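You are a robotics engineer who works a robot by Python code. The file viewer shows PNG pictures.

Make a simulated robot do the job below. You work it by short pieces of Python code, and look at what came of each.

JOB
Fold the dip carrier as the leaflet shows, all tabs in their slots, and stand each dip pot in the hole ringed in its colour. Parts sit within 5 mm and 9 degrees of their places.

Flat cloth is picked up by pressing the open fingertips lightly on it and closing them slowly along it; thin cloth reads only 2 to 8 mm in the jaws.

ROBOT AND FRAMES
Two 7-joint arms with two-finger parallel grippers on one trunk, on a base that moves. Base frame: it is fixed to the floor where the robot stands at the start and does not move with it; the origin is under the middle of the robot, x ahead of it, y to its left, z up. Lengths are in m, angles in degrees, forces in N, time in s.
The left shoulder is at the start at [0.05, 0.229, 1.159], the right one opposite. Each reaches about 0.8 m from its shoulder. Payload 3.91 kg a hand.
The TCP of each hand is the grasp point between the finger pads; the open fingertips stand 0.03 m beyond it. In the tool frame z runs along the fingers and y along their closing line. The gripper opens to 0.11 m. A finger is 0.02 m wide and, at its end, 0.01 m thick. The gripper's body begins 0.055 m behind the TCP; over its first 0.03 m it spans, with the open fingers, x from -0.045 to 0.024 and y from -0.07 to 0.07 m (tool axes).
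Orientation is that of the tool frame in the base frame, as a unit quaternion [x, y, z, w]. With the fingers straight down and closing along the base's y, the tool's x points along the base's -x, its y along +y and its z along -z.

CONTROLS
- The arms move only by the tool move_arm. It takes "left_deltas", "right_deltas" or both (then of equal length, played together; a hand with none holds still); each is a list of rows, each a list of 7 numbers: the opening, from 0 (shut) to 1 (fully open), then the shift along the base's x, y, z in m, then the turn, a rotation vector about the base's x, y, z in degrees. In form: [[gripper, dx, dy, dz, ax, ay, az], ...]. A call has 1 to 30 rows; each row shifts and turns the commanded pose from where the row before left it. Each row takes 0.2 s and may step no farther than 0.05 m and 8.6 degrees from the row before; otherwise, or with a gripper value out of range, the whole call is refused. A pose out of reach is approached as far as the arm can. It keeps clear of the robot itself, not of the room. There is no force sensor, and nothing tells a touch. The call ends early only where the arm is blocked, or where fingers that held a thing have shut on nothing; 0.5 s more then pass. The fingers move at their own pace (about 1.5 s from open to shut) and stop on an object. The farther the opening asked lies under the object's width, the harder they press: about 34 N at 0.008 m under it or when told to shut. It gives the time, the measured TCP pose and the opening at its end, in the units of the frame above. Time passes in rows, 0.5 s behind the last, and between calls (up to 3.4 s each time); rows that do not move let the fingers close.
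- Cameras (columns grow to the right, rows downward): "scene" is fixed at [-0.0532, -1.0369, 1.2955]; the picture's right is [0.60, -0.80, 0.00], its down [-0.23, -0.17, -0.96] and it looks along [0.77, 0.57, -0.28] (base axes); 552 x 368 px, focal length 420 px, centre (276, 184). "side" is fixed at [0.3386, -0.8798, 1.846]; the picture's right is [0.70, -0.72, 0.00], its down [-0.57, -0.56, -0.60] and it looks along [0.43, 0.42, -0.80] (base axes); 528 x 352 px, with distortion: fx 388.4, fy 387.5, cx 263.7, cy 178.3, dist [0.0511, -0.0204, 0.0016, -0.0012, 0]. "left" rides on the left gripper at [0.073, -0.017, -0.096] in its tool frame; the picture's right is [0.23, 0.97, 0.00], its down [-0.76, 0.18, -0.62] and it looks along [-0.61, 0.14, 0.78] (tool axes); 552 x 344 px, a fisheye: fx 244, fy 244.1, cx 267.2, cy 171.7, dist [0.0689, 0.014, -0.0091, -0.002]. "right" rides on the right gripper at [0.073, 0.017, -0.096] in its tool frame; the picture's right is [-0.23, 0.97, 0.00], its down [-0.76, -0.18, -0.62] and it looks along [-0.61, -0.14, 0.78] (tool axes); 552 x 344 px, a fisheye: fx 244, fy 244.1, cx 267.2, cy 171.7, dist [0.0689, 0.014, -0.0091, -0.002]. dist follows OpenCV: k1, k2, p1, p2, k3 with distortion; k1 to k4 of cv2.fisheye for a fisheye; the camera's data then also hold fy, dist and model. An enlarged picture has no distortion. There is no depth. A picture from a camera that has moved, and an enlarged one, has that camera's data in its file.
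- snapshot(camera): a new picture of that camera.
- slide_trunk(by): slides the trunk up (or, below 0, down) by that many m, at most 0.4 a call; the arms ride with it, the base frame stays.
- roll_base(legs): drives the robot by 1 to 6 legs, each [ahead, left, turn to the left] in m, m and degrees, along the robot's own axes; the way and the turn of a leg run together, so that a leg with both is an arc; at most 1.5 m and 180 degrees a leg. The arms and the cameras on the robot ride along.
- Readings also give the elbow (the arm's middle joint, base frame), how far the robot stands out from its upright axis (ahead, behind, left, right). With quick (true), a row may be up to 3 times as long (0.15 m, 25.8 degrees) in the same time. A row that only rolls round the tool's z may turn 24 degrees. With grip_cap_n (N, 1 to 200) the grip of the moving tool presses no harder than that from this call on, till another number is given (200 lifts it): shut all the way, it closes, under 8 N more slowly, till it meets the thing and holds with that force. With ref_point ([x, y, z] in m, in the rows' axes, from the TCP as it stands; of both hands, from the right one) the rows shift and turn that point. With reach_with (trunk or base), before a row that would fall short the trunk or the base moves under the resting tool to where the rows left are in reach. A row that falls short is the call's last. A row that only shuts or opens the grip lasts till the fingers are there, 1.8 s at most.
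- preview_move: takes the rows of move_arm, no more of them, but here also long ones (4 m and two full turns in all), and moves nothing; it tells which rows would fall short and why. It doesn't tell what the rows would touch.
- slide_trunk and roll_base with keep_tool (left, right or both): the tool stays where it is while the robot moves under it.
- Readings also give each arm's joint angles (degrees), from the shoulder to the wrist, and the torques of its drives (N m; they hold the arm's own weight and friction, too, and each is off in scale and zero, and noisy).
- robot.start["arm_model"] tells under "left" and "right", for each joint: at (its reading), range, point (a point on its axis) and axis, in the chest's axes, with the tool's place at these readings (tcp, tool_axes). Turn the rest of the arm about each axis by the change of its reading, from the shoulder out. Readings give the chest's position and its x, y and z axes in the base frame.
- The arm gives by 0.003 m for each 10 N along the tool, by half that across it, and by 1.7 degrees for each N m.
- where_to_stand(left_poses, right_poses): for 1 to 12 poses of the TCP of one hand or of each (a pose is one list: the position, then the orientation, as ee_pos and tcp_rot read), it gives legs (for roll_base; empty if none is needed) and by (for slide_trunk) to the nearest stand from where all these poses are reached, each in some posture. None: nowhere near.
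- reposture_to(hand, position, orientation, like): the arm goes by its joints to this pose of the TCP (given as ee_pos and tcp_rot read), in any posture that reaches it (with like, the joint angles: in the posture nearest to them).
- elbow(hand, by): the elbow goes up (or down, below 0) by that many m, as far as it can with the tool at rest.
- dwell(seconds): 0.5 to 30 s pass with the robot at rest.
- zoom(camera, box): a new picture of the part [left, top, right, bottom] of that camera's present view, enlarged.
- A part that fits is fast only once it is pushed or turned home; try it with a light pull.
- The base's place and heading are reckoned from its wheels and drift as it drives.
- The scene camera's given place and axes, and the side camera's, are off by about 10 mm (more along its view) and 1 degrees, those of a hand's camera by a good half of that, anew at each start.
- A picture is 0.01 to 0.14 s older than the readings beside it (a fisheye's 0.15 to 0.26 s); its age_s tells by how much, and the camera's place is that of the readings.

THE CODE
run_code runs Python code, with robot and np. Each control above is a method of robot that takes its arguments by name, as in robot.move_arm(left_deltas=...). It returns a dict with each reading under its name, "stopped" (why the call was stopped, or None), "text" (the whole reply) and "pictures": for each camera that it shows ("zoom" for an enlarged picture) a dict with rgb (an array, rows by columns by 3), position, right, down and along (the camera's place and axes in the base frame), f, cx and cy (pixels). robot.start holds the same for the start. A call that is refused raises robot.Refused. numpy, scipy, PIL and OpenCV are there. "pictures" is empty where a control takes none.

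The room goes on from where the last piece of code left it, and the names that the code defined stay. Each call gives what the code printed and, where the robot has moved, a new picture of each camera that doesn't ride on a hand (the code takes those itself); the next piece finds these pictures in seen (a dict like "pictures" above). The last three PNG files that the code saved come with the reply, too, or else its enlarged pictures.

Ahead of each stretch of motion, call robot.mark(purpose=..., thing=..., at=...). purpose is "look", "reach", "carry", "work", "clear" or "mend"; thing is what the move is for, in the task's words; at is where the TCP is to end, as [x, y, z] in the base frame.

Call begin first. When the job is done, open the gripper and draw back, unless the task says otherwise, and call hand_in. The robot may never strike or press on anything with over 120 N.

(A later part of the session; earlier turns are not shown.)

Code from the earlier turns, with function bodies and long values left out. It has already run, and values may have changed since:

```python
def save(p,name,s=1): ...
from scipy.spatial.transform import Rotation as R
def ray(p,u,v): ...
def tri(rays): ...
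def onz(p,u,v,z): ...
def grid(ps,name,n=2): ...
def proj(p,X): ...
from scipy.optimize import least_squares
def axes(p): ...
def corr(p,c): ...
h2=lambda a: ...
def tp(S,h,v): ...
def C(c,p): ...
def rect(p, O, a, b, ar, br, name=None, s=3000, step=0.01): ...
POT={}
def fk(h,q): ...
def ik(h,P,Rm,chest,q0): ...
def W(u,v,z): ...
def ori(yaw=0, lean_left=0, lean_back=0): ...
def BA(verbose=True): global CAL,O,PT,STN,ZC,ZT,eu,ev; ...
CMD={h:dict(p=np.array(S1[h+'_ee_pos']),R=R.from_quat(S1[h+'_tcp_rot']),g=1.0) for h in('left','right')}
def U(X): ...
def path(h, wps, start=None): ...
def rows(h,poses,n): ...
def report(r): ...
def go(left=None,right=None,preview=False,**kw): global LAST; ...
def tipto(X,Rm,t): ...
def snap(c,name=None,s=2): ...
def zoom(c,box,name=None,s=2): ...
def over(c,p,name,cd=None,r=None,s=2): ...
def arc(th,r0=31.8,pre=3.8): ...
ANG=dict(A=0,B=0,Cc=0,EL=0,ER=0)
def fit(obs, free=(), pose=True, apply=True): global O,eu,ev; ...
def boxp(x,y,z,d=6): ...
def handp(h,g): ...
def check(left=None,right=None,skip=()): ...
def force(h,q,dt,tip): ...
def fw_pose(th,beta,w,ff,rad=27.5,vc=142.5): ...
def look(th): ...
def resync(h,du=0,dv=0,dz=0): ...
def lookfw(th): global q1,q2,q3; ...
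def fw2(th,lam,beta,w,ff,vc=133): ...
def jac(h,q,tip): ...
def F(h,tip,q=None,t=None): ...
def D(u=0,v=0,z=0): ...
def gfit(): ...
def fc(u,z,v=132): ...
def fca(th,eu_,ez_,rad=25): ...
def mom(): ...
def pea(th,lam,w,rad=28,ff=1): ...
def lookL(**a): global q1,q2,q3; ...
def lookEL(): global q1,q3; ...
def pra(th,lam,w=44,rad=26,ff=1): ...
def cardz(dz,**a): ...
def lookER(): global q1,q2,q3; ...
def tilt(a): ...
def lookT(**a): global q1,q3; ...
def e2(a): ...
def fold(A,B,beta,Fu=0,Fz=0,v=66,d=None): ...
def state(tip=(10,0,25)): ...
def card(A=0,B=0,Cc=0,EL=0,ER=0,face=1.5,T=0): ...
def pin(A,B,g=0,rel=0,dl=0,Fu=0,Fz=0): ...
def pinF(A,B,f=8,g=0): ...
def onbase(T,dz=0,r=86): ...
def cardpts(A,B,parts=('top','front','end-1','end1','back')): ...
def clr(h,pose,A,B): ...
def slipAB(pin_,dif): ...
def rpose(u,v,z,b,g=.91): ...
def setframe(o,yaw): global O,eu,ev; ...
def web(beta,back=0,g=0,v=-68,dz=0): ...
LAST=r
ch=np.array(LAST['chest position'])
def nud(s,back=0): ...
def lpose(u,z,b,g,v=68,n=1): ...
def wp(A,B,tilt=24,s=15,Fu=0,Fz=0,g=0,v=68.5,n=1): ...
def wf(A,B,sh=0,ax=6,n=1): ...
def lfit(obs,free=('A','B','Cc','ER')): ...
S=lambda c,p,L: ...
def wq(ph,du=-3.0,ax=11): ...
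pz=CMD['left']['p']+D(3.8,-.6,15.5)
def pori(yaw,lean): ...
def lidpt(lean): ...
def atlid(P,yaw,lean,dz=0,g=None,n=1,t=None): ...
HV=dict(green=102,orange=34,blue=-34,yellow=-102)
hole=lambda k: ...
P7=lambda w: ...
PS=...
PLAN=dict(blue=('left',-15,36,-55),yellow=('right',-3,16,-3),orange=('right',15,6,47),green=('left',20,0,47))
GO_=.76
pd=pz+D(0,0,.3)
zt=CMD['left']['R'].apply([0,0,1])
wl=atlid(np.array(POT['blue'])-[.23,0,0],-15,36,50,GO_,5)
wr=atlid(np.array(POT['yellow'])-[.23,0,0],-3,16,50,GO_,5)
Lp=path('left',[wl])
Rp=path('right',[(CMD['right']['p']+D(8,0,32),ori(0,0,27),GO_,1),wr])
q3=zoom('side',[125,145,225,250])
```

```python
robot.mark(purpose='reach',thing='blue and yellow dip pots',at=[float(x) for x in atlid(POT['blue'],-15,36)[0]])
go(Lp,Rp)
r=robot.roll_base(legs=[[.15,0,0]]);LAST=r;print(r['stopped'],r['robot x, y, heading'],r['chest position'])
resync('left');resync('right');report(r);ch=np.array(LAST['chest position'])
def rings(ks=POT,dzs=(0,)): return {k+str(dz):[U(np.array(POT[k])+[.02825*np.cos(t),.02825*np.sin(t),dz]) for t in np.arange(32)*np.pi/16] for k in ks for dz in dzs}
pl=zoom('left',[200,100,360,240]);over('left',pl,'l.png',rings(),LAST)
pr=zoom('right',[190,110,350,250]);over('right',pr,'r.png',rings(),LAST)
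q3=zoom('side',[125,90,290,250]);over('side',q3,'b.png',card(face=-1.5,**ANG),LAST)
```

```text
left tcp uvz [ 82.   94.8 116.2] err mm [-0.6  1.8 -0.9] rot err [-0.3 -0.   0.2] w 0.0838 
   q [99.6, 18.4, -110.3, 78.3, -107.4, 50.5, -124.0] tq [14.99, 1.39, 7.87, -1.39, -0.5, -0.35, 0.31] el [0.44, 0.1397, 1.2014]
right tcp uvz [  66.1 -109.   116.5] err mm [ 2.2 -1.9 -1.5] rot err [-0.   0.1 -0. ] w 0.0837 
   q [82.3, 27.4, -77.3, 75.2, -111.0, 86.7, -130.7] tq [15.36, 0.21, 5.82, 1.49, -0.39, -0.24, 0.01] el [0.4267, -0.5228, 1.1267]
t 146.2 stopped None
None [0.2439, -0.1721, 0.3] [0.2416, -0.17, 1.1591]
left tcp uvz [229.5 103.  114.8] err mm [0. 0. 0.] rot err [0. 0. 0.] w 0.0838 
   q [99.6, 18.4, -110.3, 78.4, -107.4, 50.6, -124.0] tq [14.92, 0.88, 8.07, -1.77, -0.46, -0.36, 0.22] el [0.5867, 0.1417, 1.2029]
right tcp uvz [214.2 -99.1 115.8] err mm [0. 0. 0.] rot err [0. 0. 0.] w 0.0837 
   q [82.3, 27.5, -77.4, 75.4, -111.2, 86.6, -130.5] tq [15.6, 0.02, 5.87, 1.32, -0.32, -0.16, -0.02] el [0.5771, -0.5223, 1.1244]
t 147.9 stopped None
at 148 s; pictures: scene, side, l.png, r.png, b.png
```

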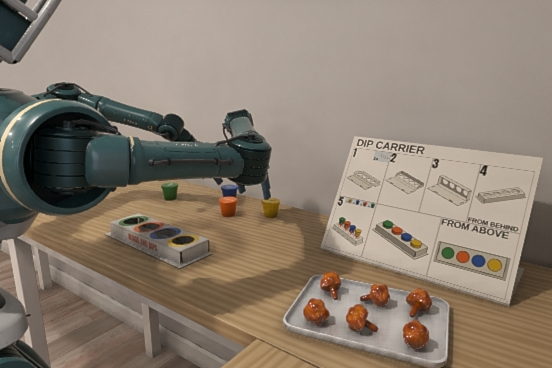

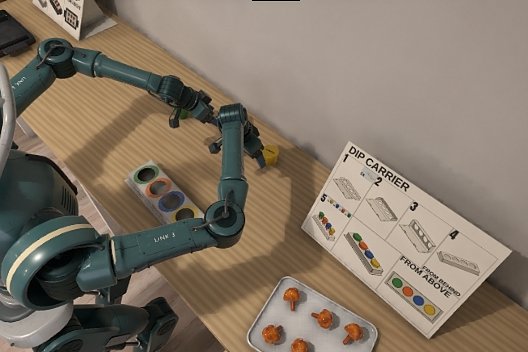

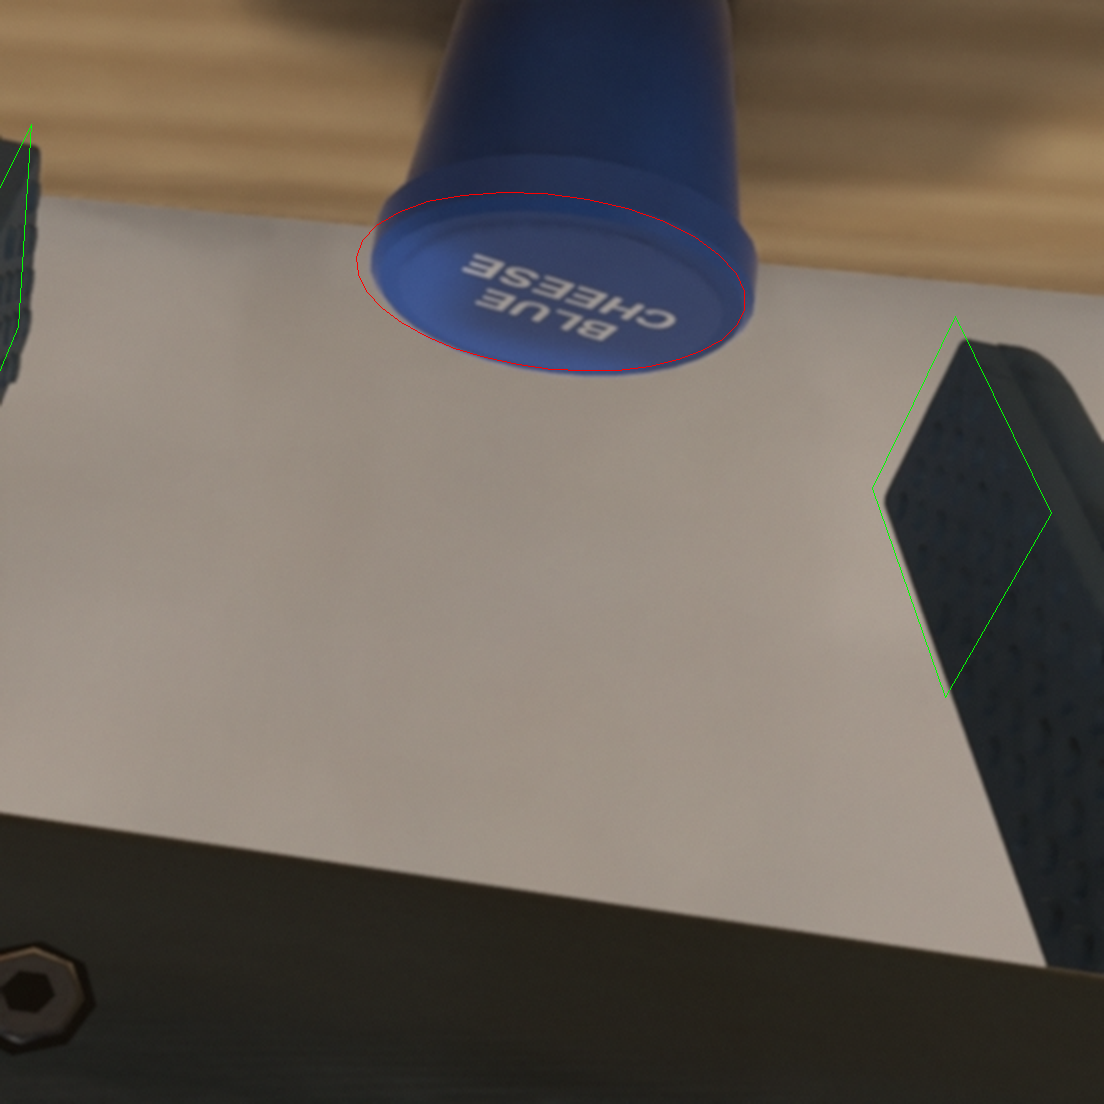

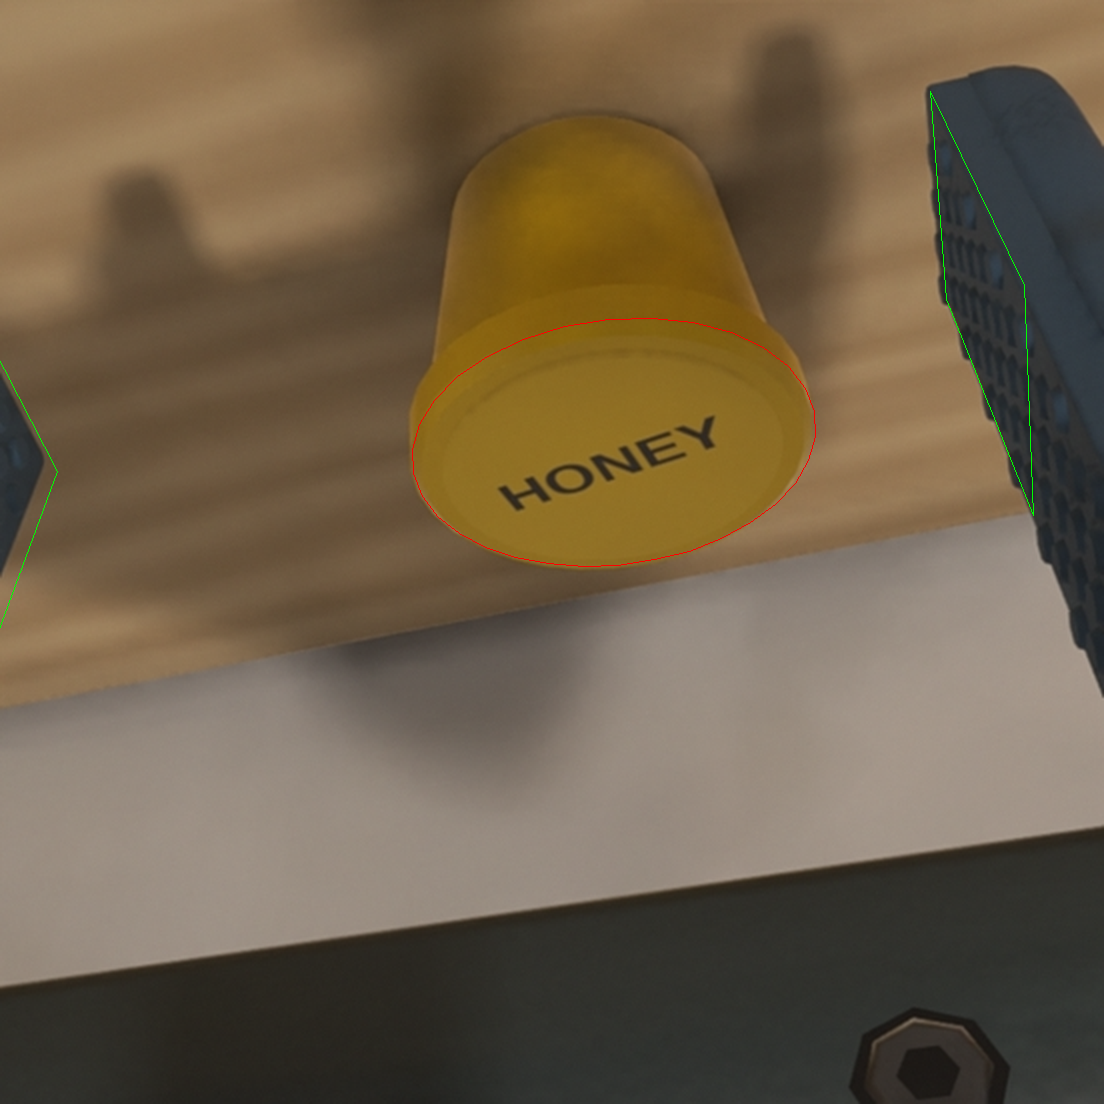

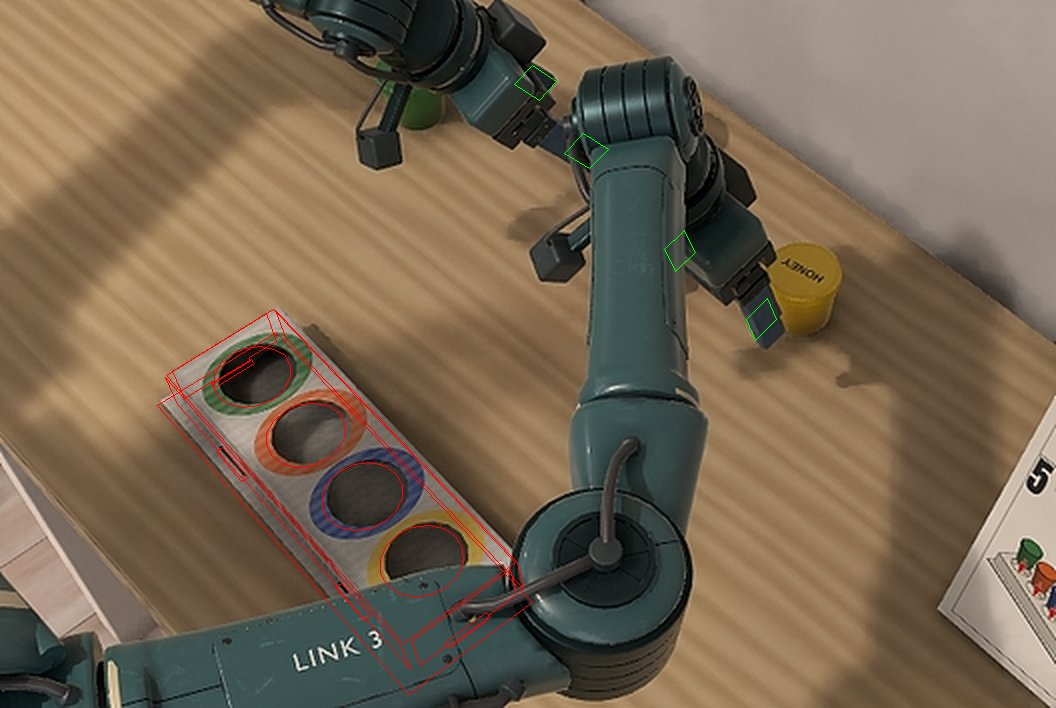

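```python
q1=zoom('scene',[100,200,220,275]);over('scene',q1,'a.png',{},None)
q3=zoom('side',[118,152,215,235]);over('side',q3,'b.png',{},None)
Pb=np.array(POT['blue'])+[0,.001,0];Py=np.array(POT['yellow'])+[0,0,.0004]
Lp=path('left',[atlid(Pb-[.012,-.003,0],-15,36,22,GO_,3),atlid(Pb,-15,36,0,GO_,2)])
Rp=path('right',[atlid(Py-[.008,0,0],-3,16,22,GO_,3),atlid(Py,-3,16,0,GO_,2)])
check(Lp,Rp,skip=('blue','yellow'))
Lp2=path('left',[atlid(Pb-[.01,0,0],-15,36,65,0,3)],start=Lp[-1]);Rp2=path('right',[atlid(Py-[.01,0,0],-3,16,50,0,3),atlid(hole('yellow'),-3,16,50,0),atlid(hole('yellow'),-3,16,0,0)],start=Rp[-1])
go(Lp+Lp2,Rp+Rp2,preview=True)
```

```text
hands | L finger z, body z, pots | R finger z, body z, pots
[[ 79  79  80  79  77]
 [ 76  67  59  48  37]
 [114 105  97  86  75]
 [ 35  43  52  51  50]
 [ 76  67  59  48  37]
 [154 145 137 126 115]
 [ 39  41  51  49  49]]
17 every row is in reach
at 148 s; pictures: scene, side, a.png, b.png
```

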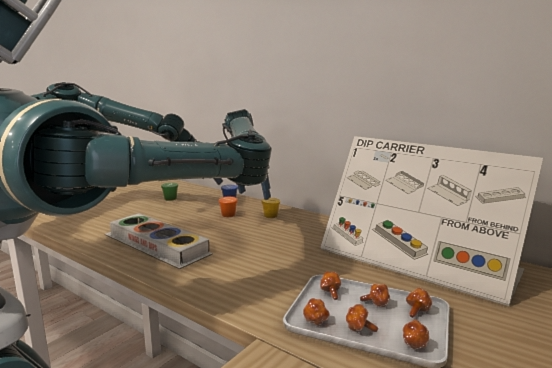

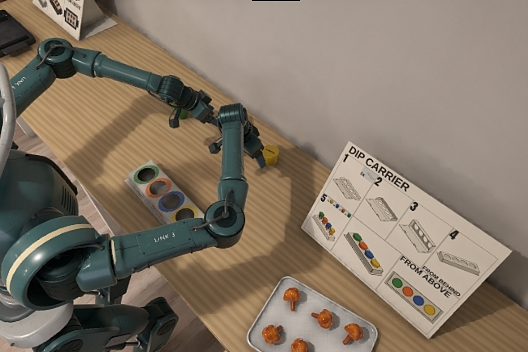

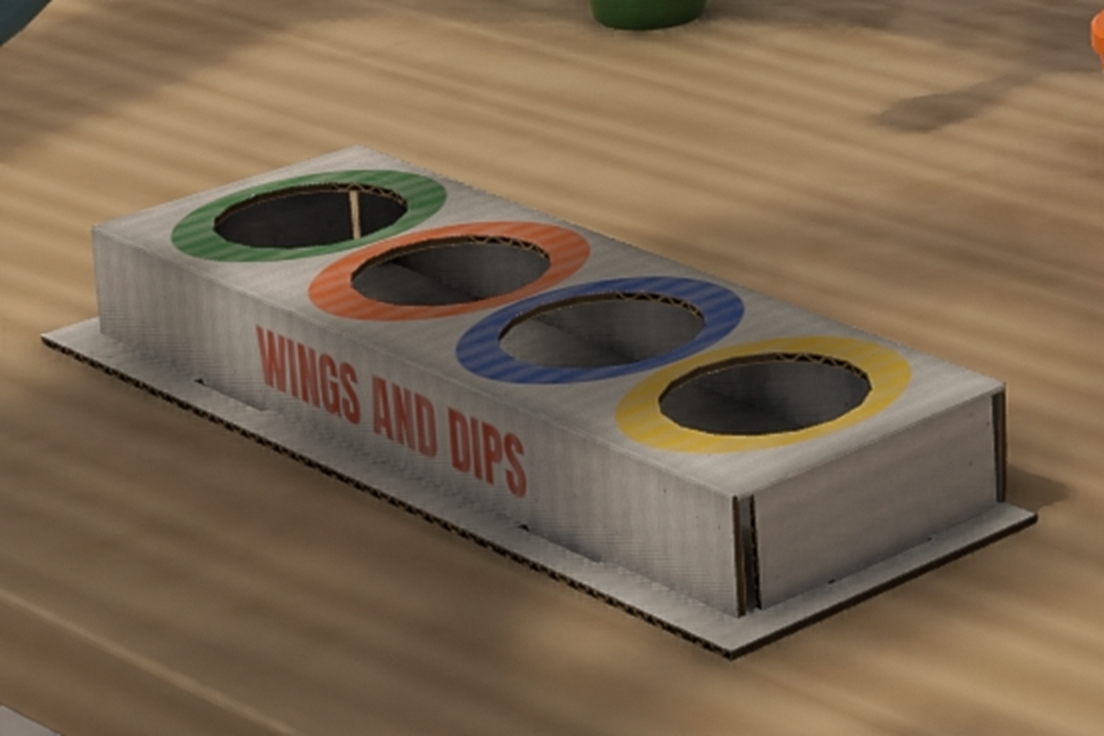

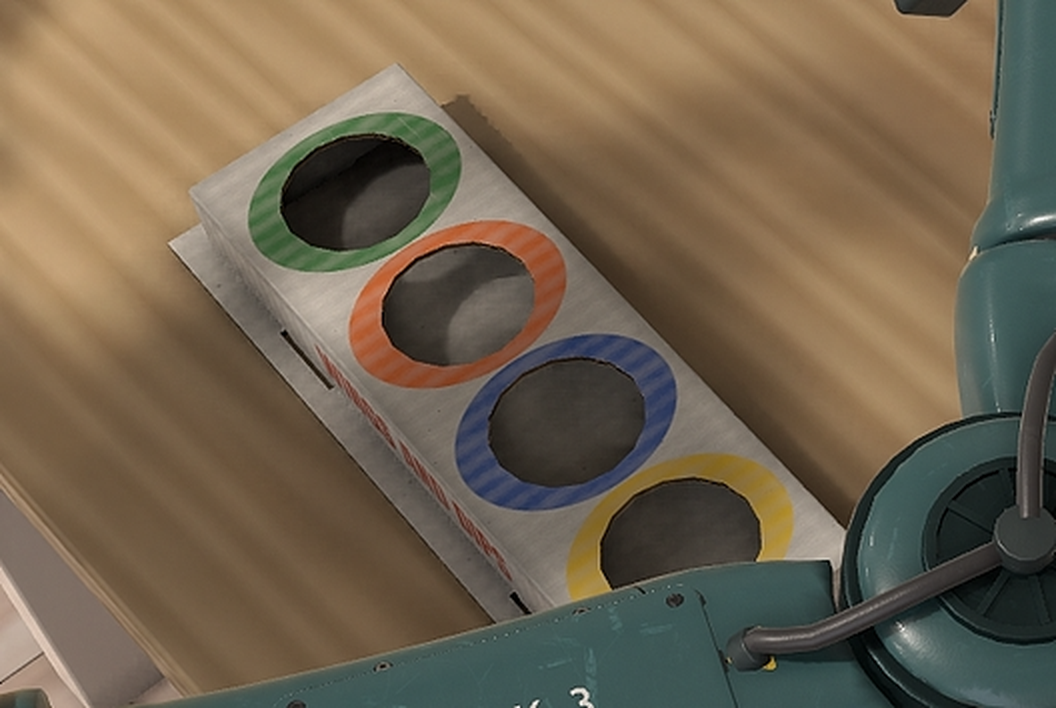

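```python
obs=S('scene',q1,[('base',0,1,(731,651)),('base',1,1,(1038,514)),('base',3,1,(41,334)),('front',1,-1,(738,616)),('front',0,-1,(733,498)),('front',10,-1,(100,334)),('front',11,-1,(91,229)),('top',3,-1,(357,146)),('top',0,-1,(1003,383))])+S('side',q3,[('base',3,1,(167,243)),('front',11,-1,(188,194)),('top',3,-1,(396,64)),('sf1',3,1,(279,333)),('sf1',0,1,(329,390))])
fit(obs,free=('A','B'))
over('side',q3,'b.png',card(face=-1.5,**ANG),None)
robot.mark(purpose='reach',thing='blue and yellow dip pots',at=[float(x) for x in Lp[-1][0]])
go(Lp+[Lp[-1]]+[Lp[-1][:2]+(0,)]*2,Rp+[Rp[-1]]+[Rp[-1][:2]+(0,)]*2,grip_cap_n=13)
pl=zoom('left',[180,70,380,250]);over('left',pl,'l.png',rings(['blue']),LAST)
pr=zoom('right',[170,70,370,250]);over('right',pr,'r.png',rings(['yellow']),LAST)
```

```text
shift [ 2.7304 -0.4591 -0.0511] {'A': 87.3, 'B': 92.5} res [ 0.6  0.2 -1.1  0.2 -0.4  0.9  0.4  1.1 -0.5  0.5 -0.4 -1.  -1.2 -0.   0.5 -0.7  0.8 -0.4  0.5  0.2 -0.2 -0.8  0.1 -0.5  0.8  0.3  0.5 -0.1]
[ 0.6411 -0.2116  0.8622] -3.1490556681326027
left tcp uvz [310.  106.5  68.6] err mm [ 0.6 -0.6  1.5] rot err [ 0.1 -0.1  0.3] w 0.0555 
   q [88.1, 4.8, -106.4, 43.0, -97.4, 44.8, -148.6] tq [16.81, 0.19, 6.15, -1.54, -0.28, -0.51, 0.27] el [0.6011, 0.0682, 1.1443]
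right tcp uvz [290.2 -94.7  67.8] err mm [-0.7 -0.7 -0.6] rot err [-0.2  0.1  0.1] w 0.0556 
   q [81.4, 11.6, -78.6, 39.8, -111.1, 76.1, -148.3] tq [18.15, -0.94, 3.81, 1.24, -0.18, -0.24, -0.07] el [0.598, -0.441, 1.115]
t 152.1 stopped None
at 152 s; pictures: scene, side, b.png, l.png, r.png
```

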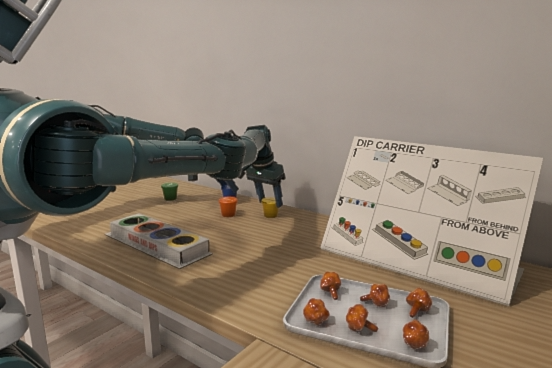

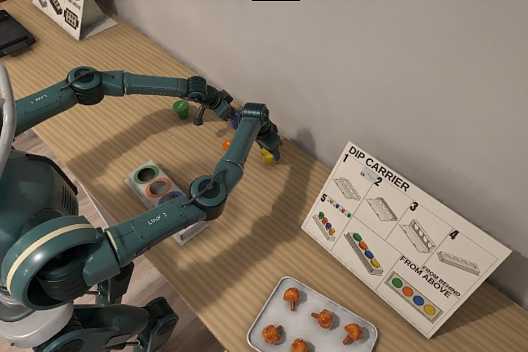

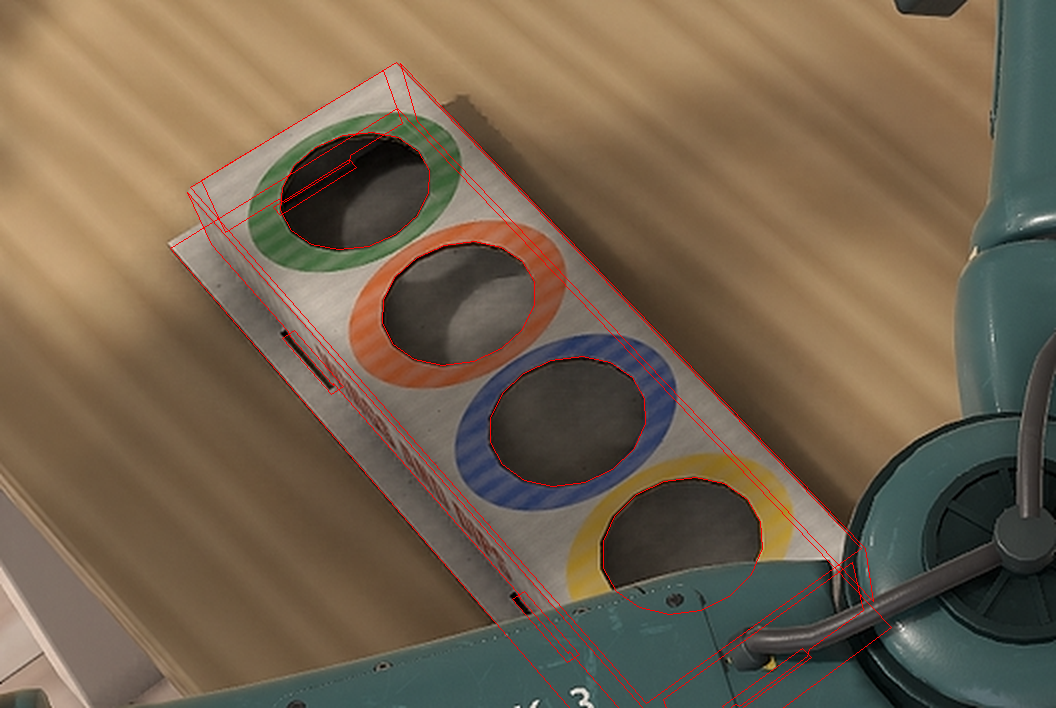

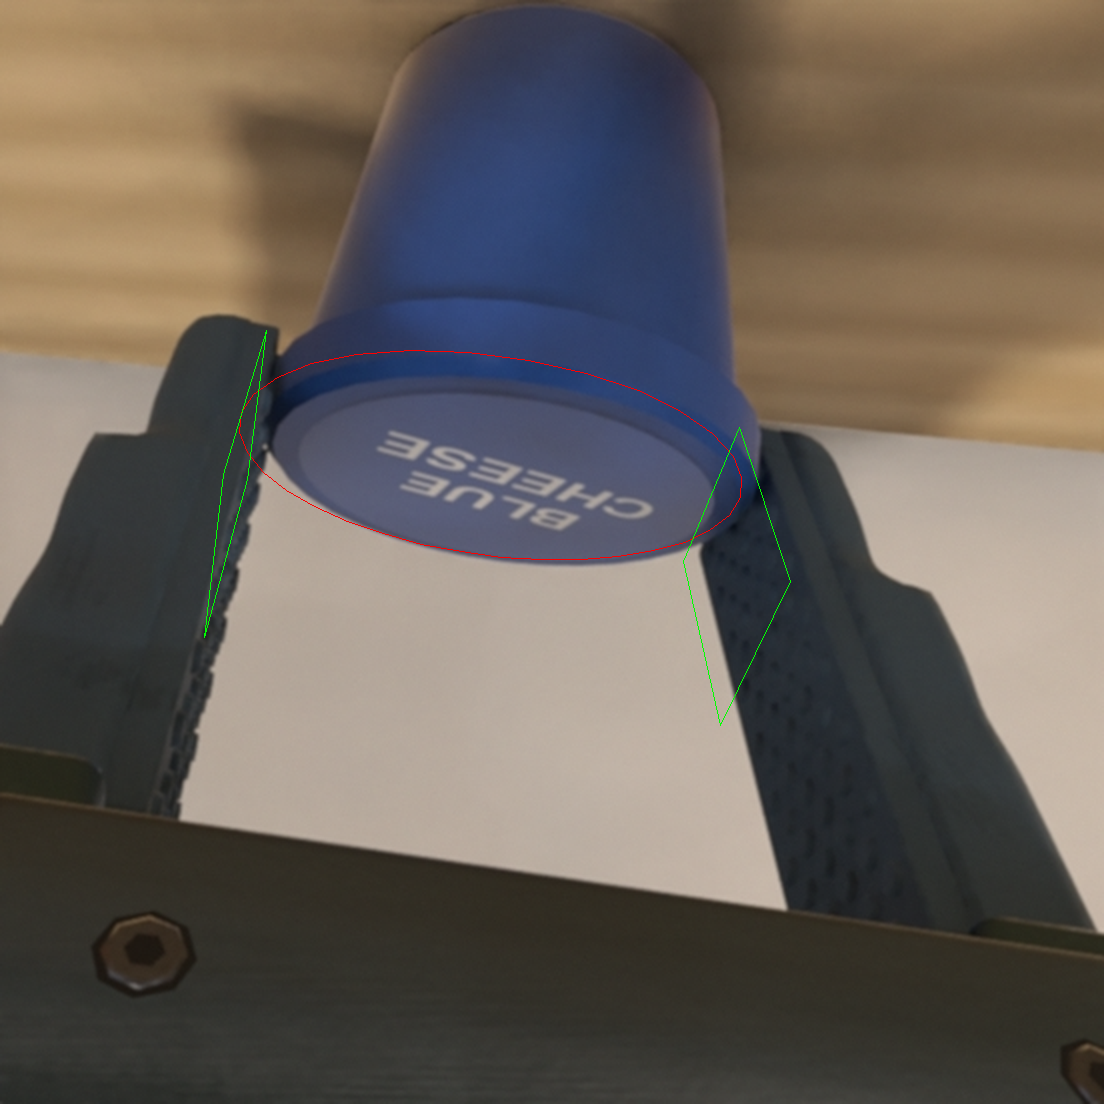

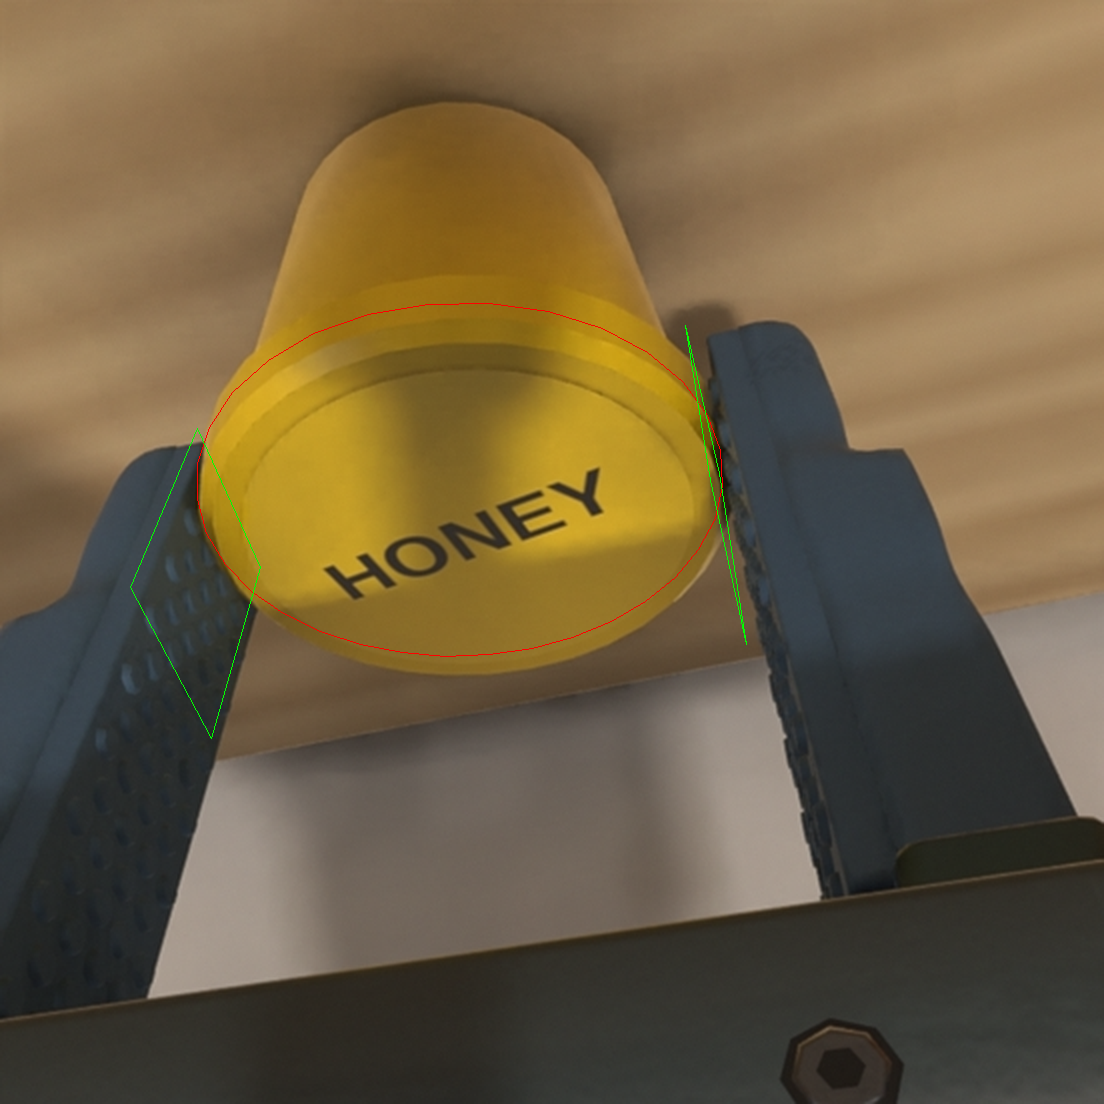

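```python
hole=lambda k:W(-42.7,HV[k],52.6)
Lp=path('left',[atlid(Pb,-15,36,15,0,1),atlid(Pb-[.012,0,0],-16,36,42,0,1),atlid(Pb-[.045,-.004,0],-18,36,60,0,1),atlid([.71,-.11,Pb[2]],-38,36,60,0,7),(None,None,None,2)])
Rp=path('right',[atlid(Py,-3,16,15,0,1),atlid(Py-[.012,0,0],-3,16,42,0,1),atlid(Py-[.045,0,0],-3,16,58,0,1),atlid(hole('yellow')+[.025,0,0],-3,16,55,0,7),atlid(hole('yellow')+[.006,0,0],-3,16,50,0,1),atlid(hole('yellow'),-3,16,41,0,1),(None,None,None,2)])
check(Lp,Rp,skip=('blue','yellow'))
robot.mark(purpose='carry',thing='yellow dip pot (and blue dip pot)',at=[float(x) for x in atlid(hole('yellow'),-3,16)[0]])
go(Lp,Rp)
def potm(h,ln):
    Rm=R.from_quat(LAST[h+'_tcp_rot']);P=np.array(LAST[h+'_ee_pos'])+Rm.apply(lidpt(ln)/1000)
    return {'p%d'%i:[U(P+[r*np.cos(t),r*np.sin(t),dz]) for t in np.arange(32)*np.pi/16] for i,(r,dz) in enumerate(((.02825,0),(.0205,-.049)))}
def holes(): return {k:v for k,v in card(face=-1.5,**ANG).items() if k[0]=='h'}
q1=zoom('scene',[145,200,220,275]);over('scene',q1,'a.png',{**holes(),**potm('right',16)},None)
q3=zoom('side',[140,175,225,250]);over('side',q3,'b.png',{**holes(),**potm('right',16)},None)
pr=zoom('right',[170,50,370,230]);over('right',pr,'r.png',{**holes(),**potm('right',16)},None)
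```

```text
hands | L finger z, body z, pots | R finger z, body z, pots
[[ 77  78  83  86  88  91  94  98 102 106 113 116 116 116]
 [ 52  79  97  97  97  97  97  97  97  97  97  97  97  97]
 [ 90 117 135 135 135 135 135 135 135 135 135 135 135 135]
 [ 67  90  86  77  76  82  93 110 131 154 154 154 154 154]
 [ 52  79  95  95  95  95  95  95  95  95  90  81  81  81]
 [130 157 173 173 173 173 173 173 173 173 168 159 159 159]
 [ 82  87  85  84  92 108 132 160 192 226 243 247 247 247]]
left tcp uvz [228.3 108.4 127.2] err mm [175.2  -3.9   0.1] rot err [-0.1 -0.1 16.5] w 0.0319 
   q [99.3, 21.1, -108.0, 78.8, -103.9, 49.0, -134.6] tq [14.58, -0.15, 7.41, -2.02, -0.49, -0.49, 0.33] el [0.5878, 0.1548, 1.201]
right tcp uvz [199.3 -96.4 126.8] err mm [247.8   5.7  14.1] rot err [-0.  -0.2 -0. ] w 0.0336 
   q [83.6, 29.1, -78.0, 79.5, -110.0, 87.7, -127.9] tq [15.18, 0.12, 5.68, 0.87, -0.41, -0.21, 0.0] el [0.5734, -0.5317, 1.131]
t 153.9 stopped stopped in row 5 (right hand): the held thing left the tool; the commanded pose is now the measured one
time: 153.9
left_ee_pos: [0.875, -0.1159, 0.9864]
left_tcp_rot: [0.177, 0.934, -0.058, 0.305]
left_grip_width: 0.0319
left_joint angles: [99.3, 21.1, -108.0, 78.8, -103.9, 49.0, -134.6]
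left_joint torques: [14.58, -0.15, 7.41, -2.02, -0.49, -0.49, 0.33]
left_elbow: [0.5878, 0.1548, 1.201]
right_ee_pos: [0.8348, -0.3188, 0.986]
right_tcp_rot: [0.026, 0.99, -0.004, 0.141]
right_grip_width: 0.0336
right_joint angles: [83.6, 29.1, -78.0, 79.5, -110.0, 87.7, -127.9]
right_joint torques: [15.18, 0.12, 5.68, 0.87, -0.41, -0.21, 0.0]
right_elbow: [0.5734, -0.5317, 1.131]
left joints allow a turn about the tool's z of: [40.0, -340.0]
right joints allow a turn about the tool's z of: [320.0, -40.0]
trunk travel left (down, up): [-0.378, 0.125]
robot x, y, heading: [0.2427, -0.1691, 0.5]
stands out: [0.665, 0.295, 0.393, 0.431]
chest position: [0.2419, -0.1699, 1.1591]
chest axes: [[1.0, 0.0048, 0.0], [-0.0048, 1.0, -0.0001], [0.0, 0.0001, 1.0]]
stopped in row 5 (right hand): the held thing left the tool; the commanded pose is now the measured one
at 155 s; pictures: scene, side, a.png, b.png, r.png
```

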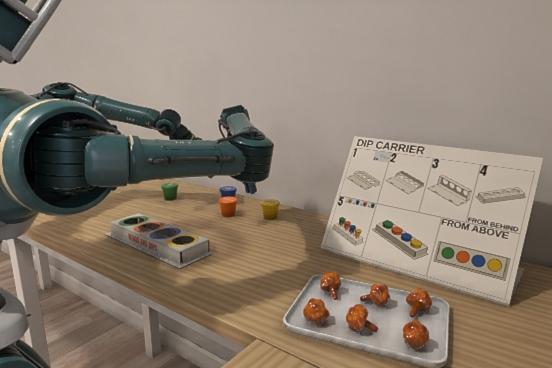

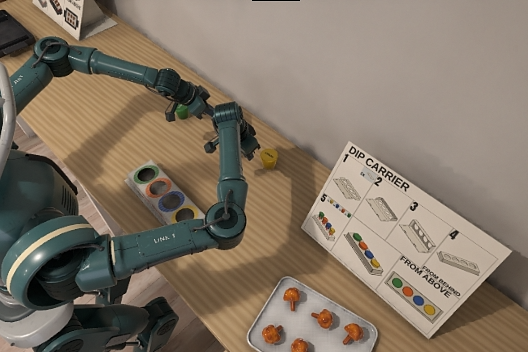

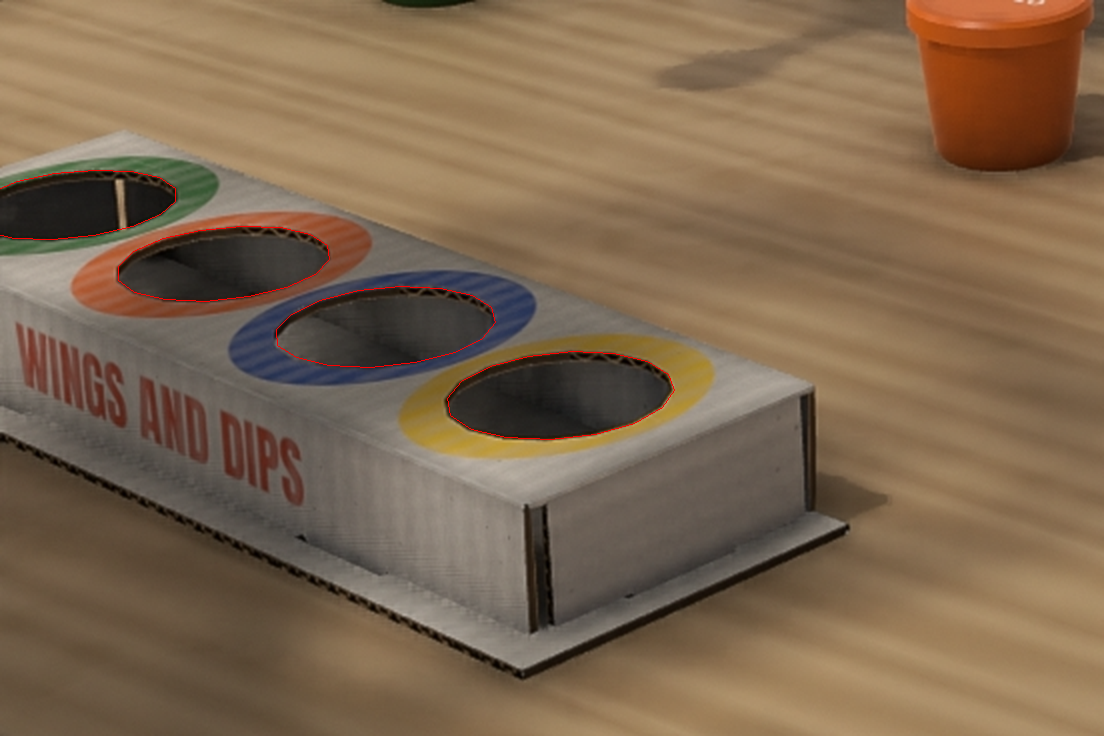

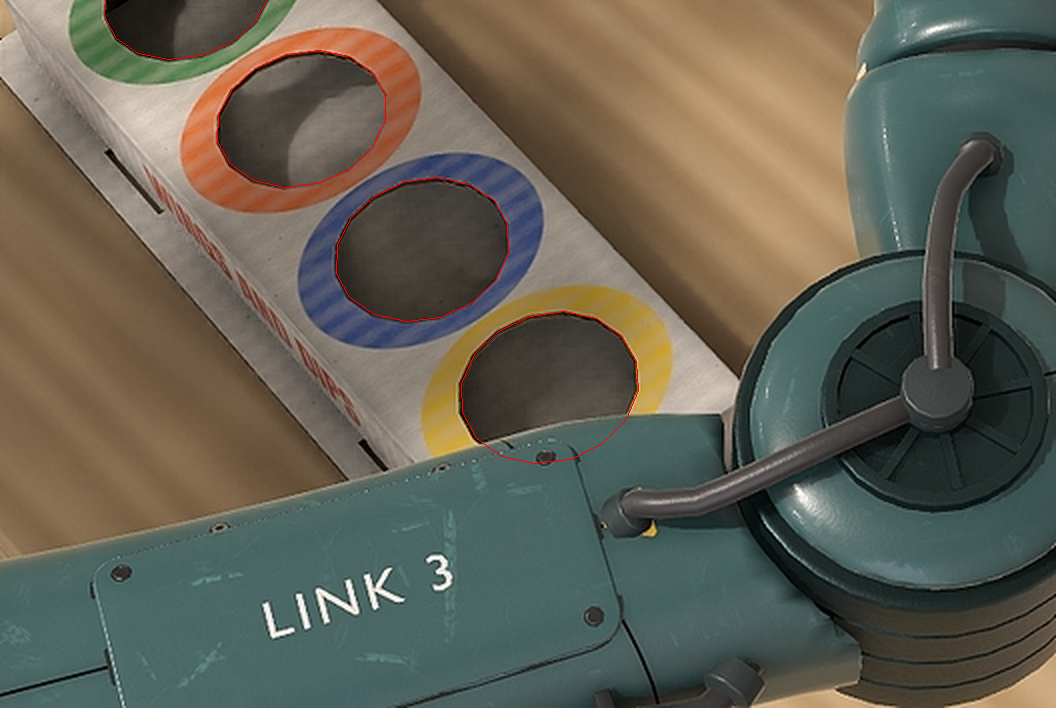

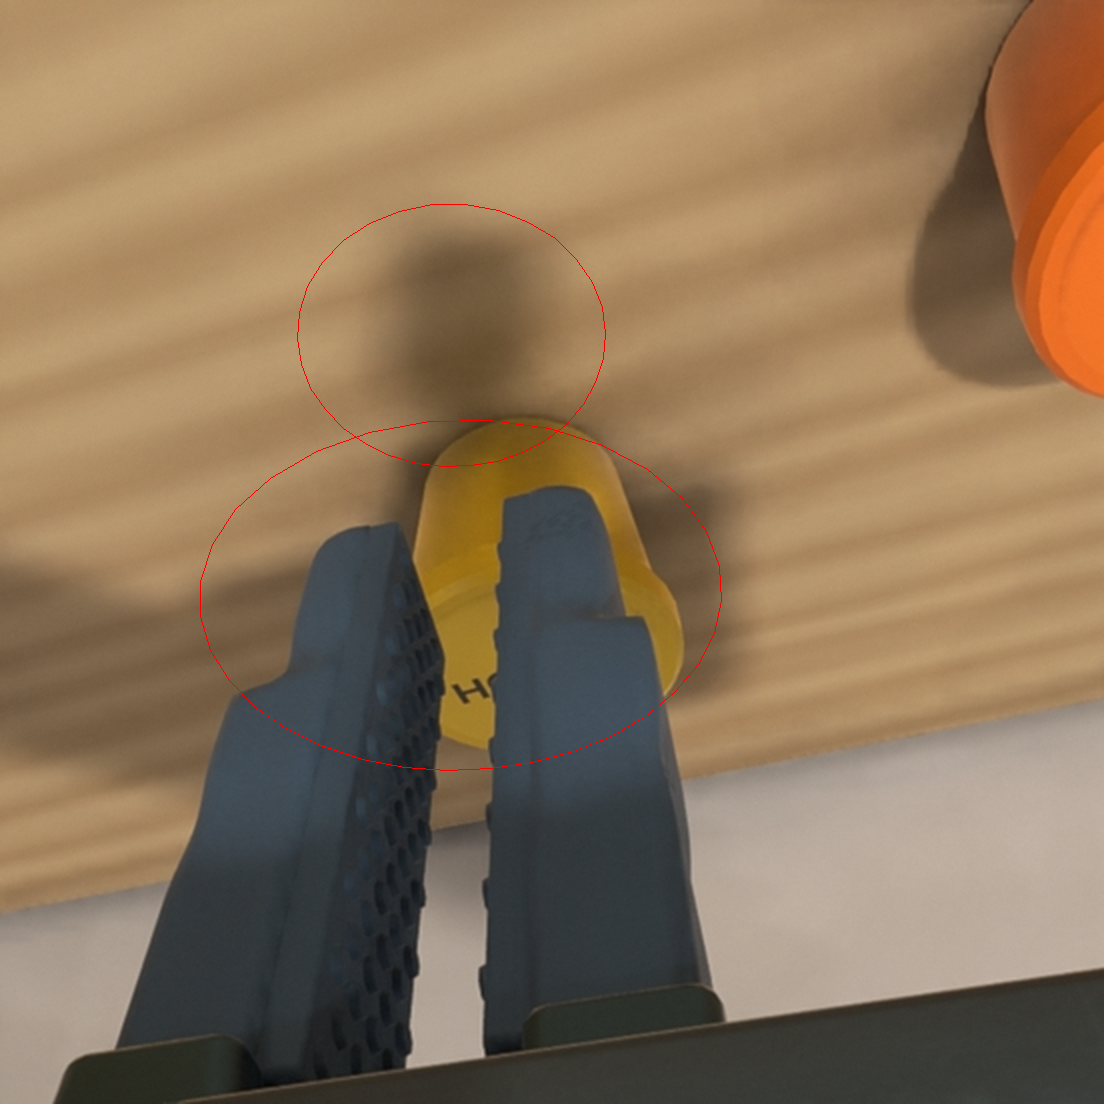

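```python
resync('left');resync('right')
q1=zoom('scene',[205,175,290,230]);over('scene',q1,'a.png',rings(),None)
q3=zoom('side',[215,105,295,175]);over('side',q3,'b.png',rings(),None)
pl=zoom('left',[200,100,360,240]);over('left',pl,'l.png',rings(),None)
```

```text
at 155 s; pictures: a.png, b.png, l.png
```

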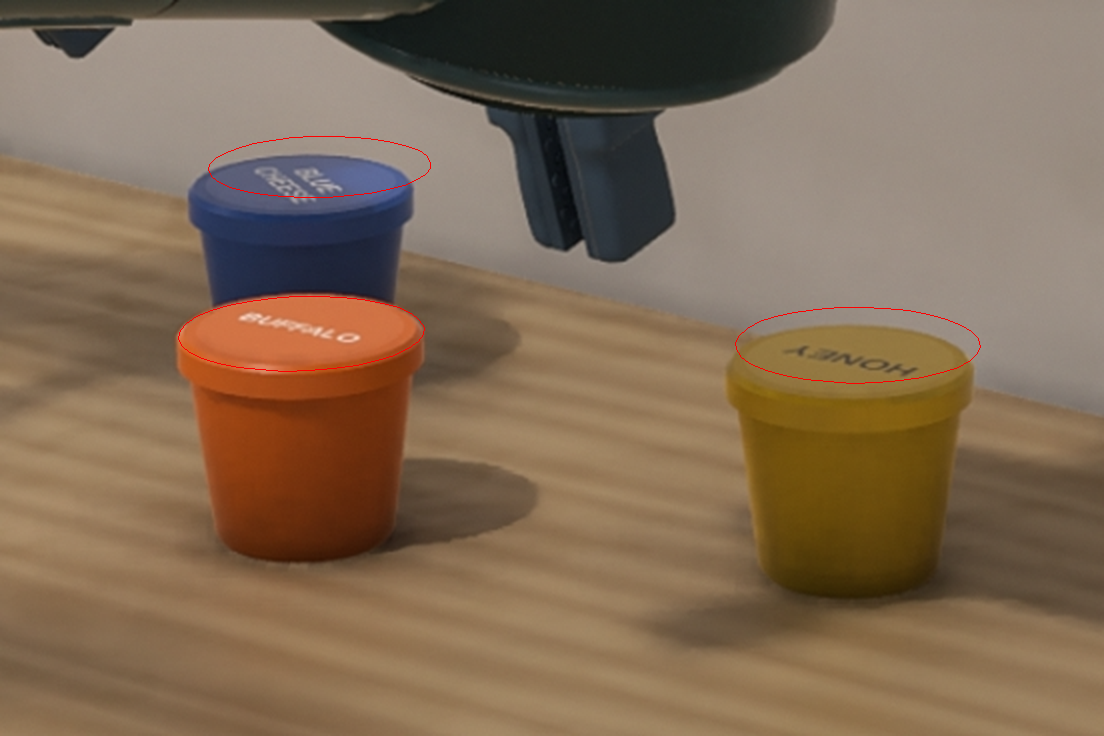

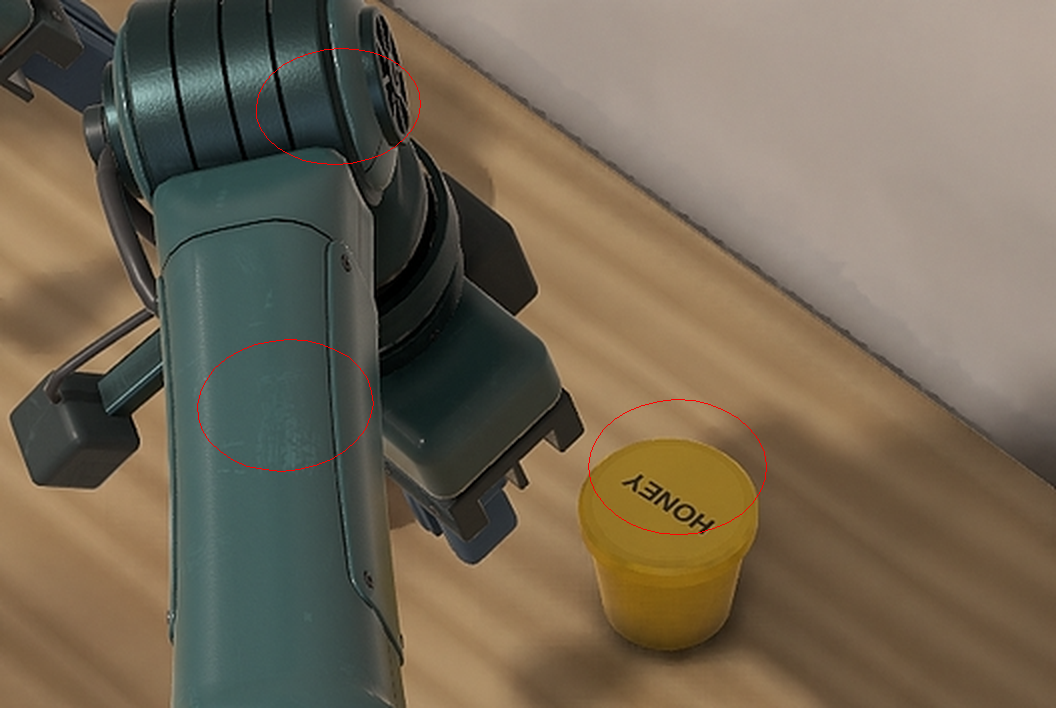

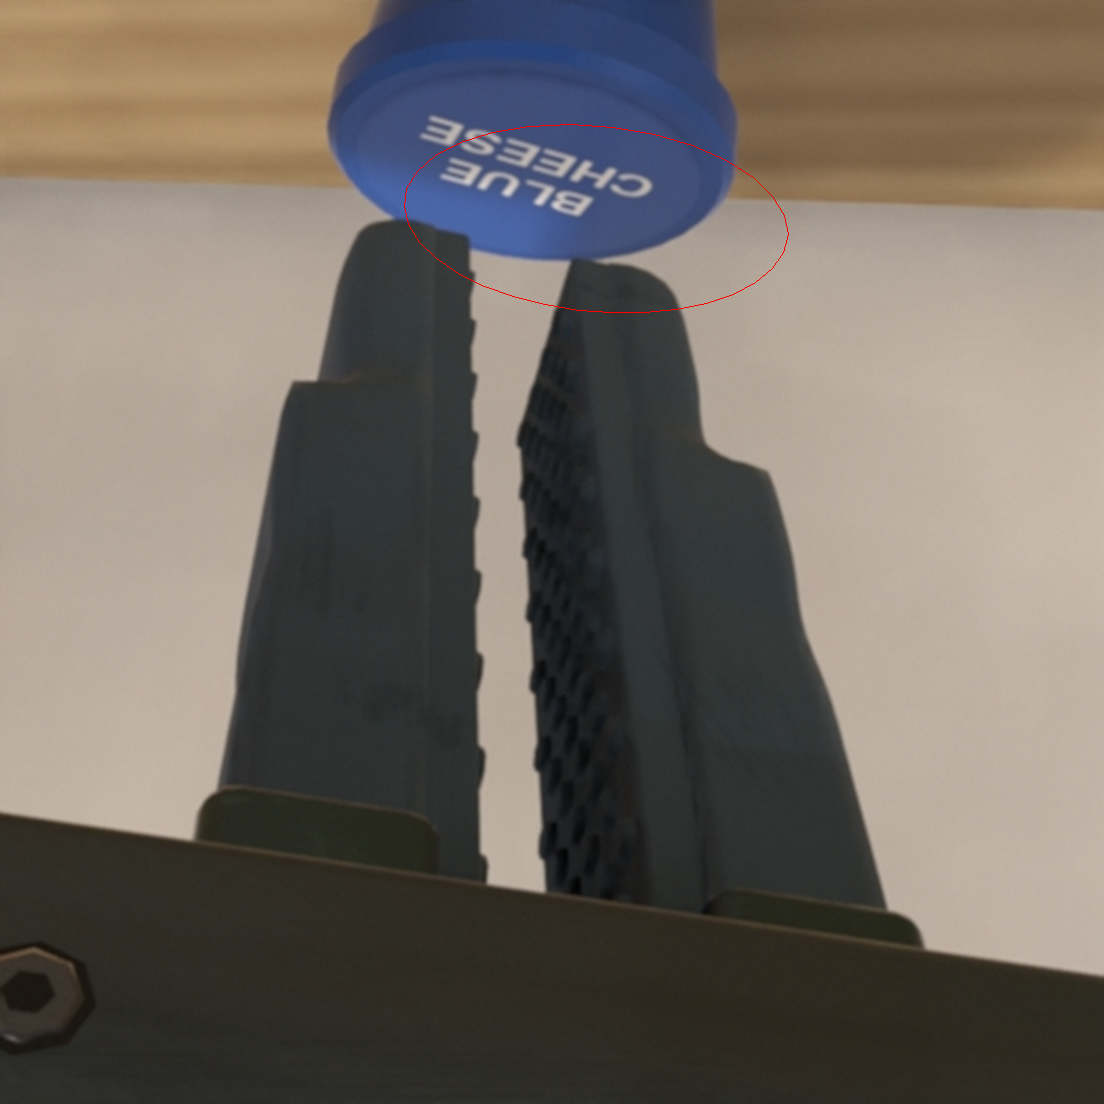

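```python
def ext(c,p,P):
    q=C(c,p);X=np.array([(proj(q,np.array(P)+[.02825*np.cos(t),.02825*np.sin(t),0])+.5)*2-.5 for t in np.arange(90)*np.pi/45])
    return dict(l=X[:,0].min(),r=X[:,0].max(),t=X[:,1].min(),b=X[:,1].max())
def potfit(k,obs):
    def res(x): return [(ext(c,p,[x[0],x[1],.9086])[e]-v)*w for c,p,w,d in obs for e,v in d.items()]
    s=least_squares(res,np.array(POT[k])[:2],x_scale=.001,diff_step=1e-4);print(k,np.round(s.x,4),np.round(s.fun,1));POT[k]=np.r_[s.x,.9086]
potfit('blue',[('scene',q1,1,dict(l=189,r=414,t=156)),('left',pl,.5,dict(l=329,r=735,b=259))])
potfit('yellow',[('scene',q1,1,dict(l=728,r=974,t=325)),('side',q3,1,dict(l=579,r=759,t=439)),('right',pr,.5,dict(r=684,b=750))])
def lidpt(lean,h=19):
    b=np.radians(lean);a=max(0,(10-(h-4.8)*np.sin(b))/np.cos(b))
    return np.array([10-a*np.cos(b)-h*np.sin(b),0,30+a*np.sin(b)-h*np.cos(b)])
LB,LY=30,13
print(lidpt(LB),lidpt(LY))
Pb=POT['blue'].copy();Py=POT['yellow'].copy()
CMD['left']['g']=CMD['right']['g']=GO_
Lp=path('left',[atlid(Pb-[.008,-.002,0],-15,LB,30,GO_,6),atlid(Pb,-15,LB,0,GO_,3)])
Rp=path('right',[atlid(Py-[.005,0,0],-3,LY,30,GO_,6),atlid(Py,-3,LY,0,GO_,3)])
check(Lp,Rp,skip=('blue','yellow'));go(Lp,Rp,preview=True)
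print(ik('left',Lp[-1][0],Lp[-1][1],ch,np.array(LAST['left_joint angles']))[0],ik('right',Rp[-1][0],Rp[-1][1],ch,np.array(LAST['right_joint angles']))[0])
```

```text
blue [ 0.952  -0.1334] [-1.3 -0.9 -1.4 -1.  -1.2  3.9]
yellow [ 0.9189 -0.3297] [-0.2  2.2  0.3 -1.7 -2.7 -4.9 -4.4 -0.9]
[-2.4     0.     15.2198] [-1.0798  0.     13.0582]
hands | L finger z, body z, pots | R finger z, body z, pots
[[ 83  81  80  79  78  76  76  75  75]
 [ 91  85  79  73  66  60  50  40  30]
 [131 127 123 120 116 112 102  92  82]
 [ 45  41  38  37  40  42  38  36  34]
 [ 89  84  78  72  66  60  50  40  30]
 [167 162 157 151 146 140 130 120 110]
 [ 50  45  43  43  47  52  48  46  45]]
9 every row is in reach
[  87.0698    2.4806 -103.4512   39.3743  -94.7254   51.6679 -152.8105] [  81.0167   12.1411  -78.7233   39.6755 -109.3432   77.8988 -149.4922]
at 155 s; pictures: scene, side
```

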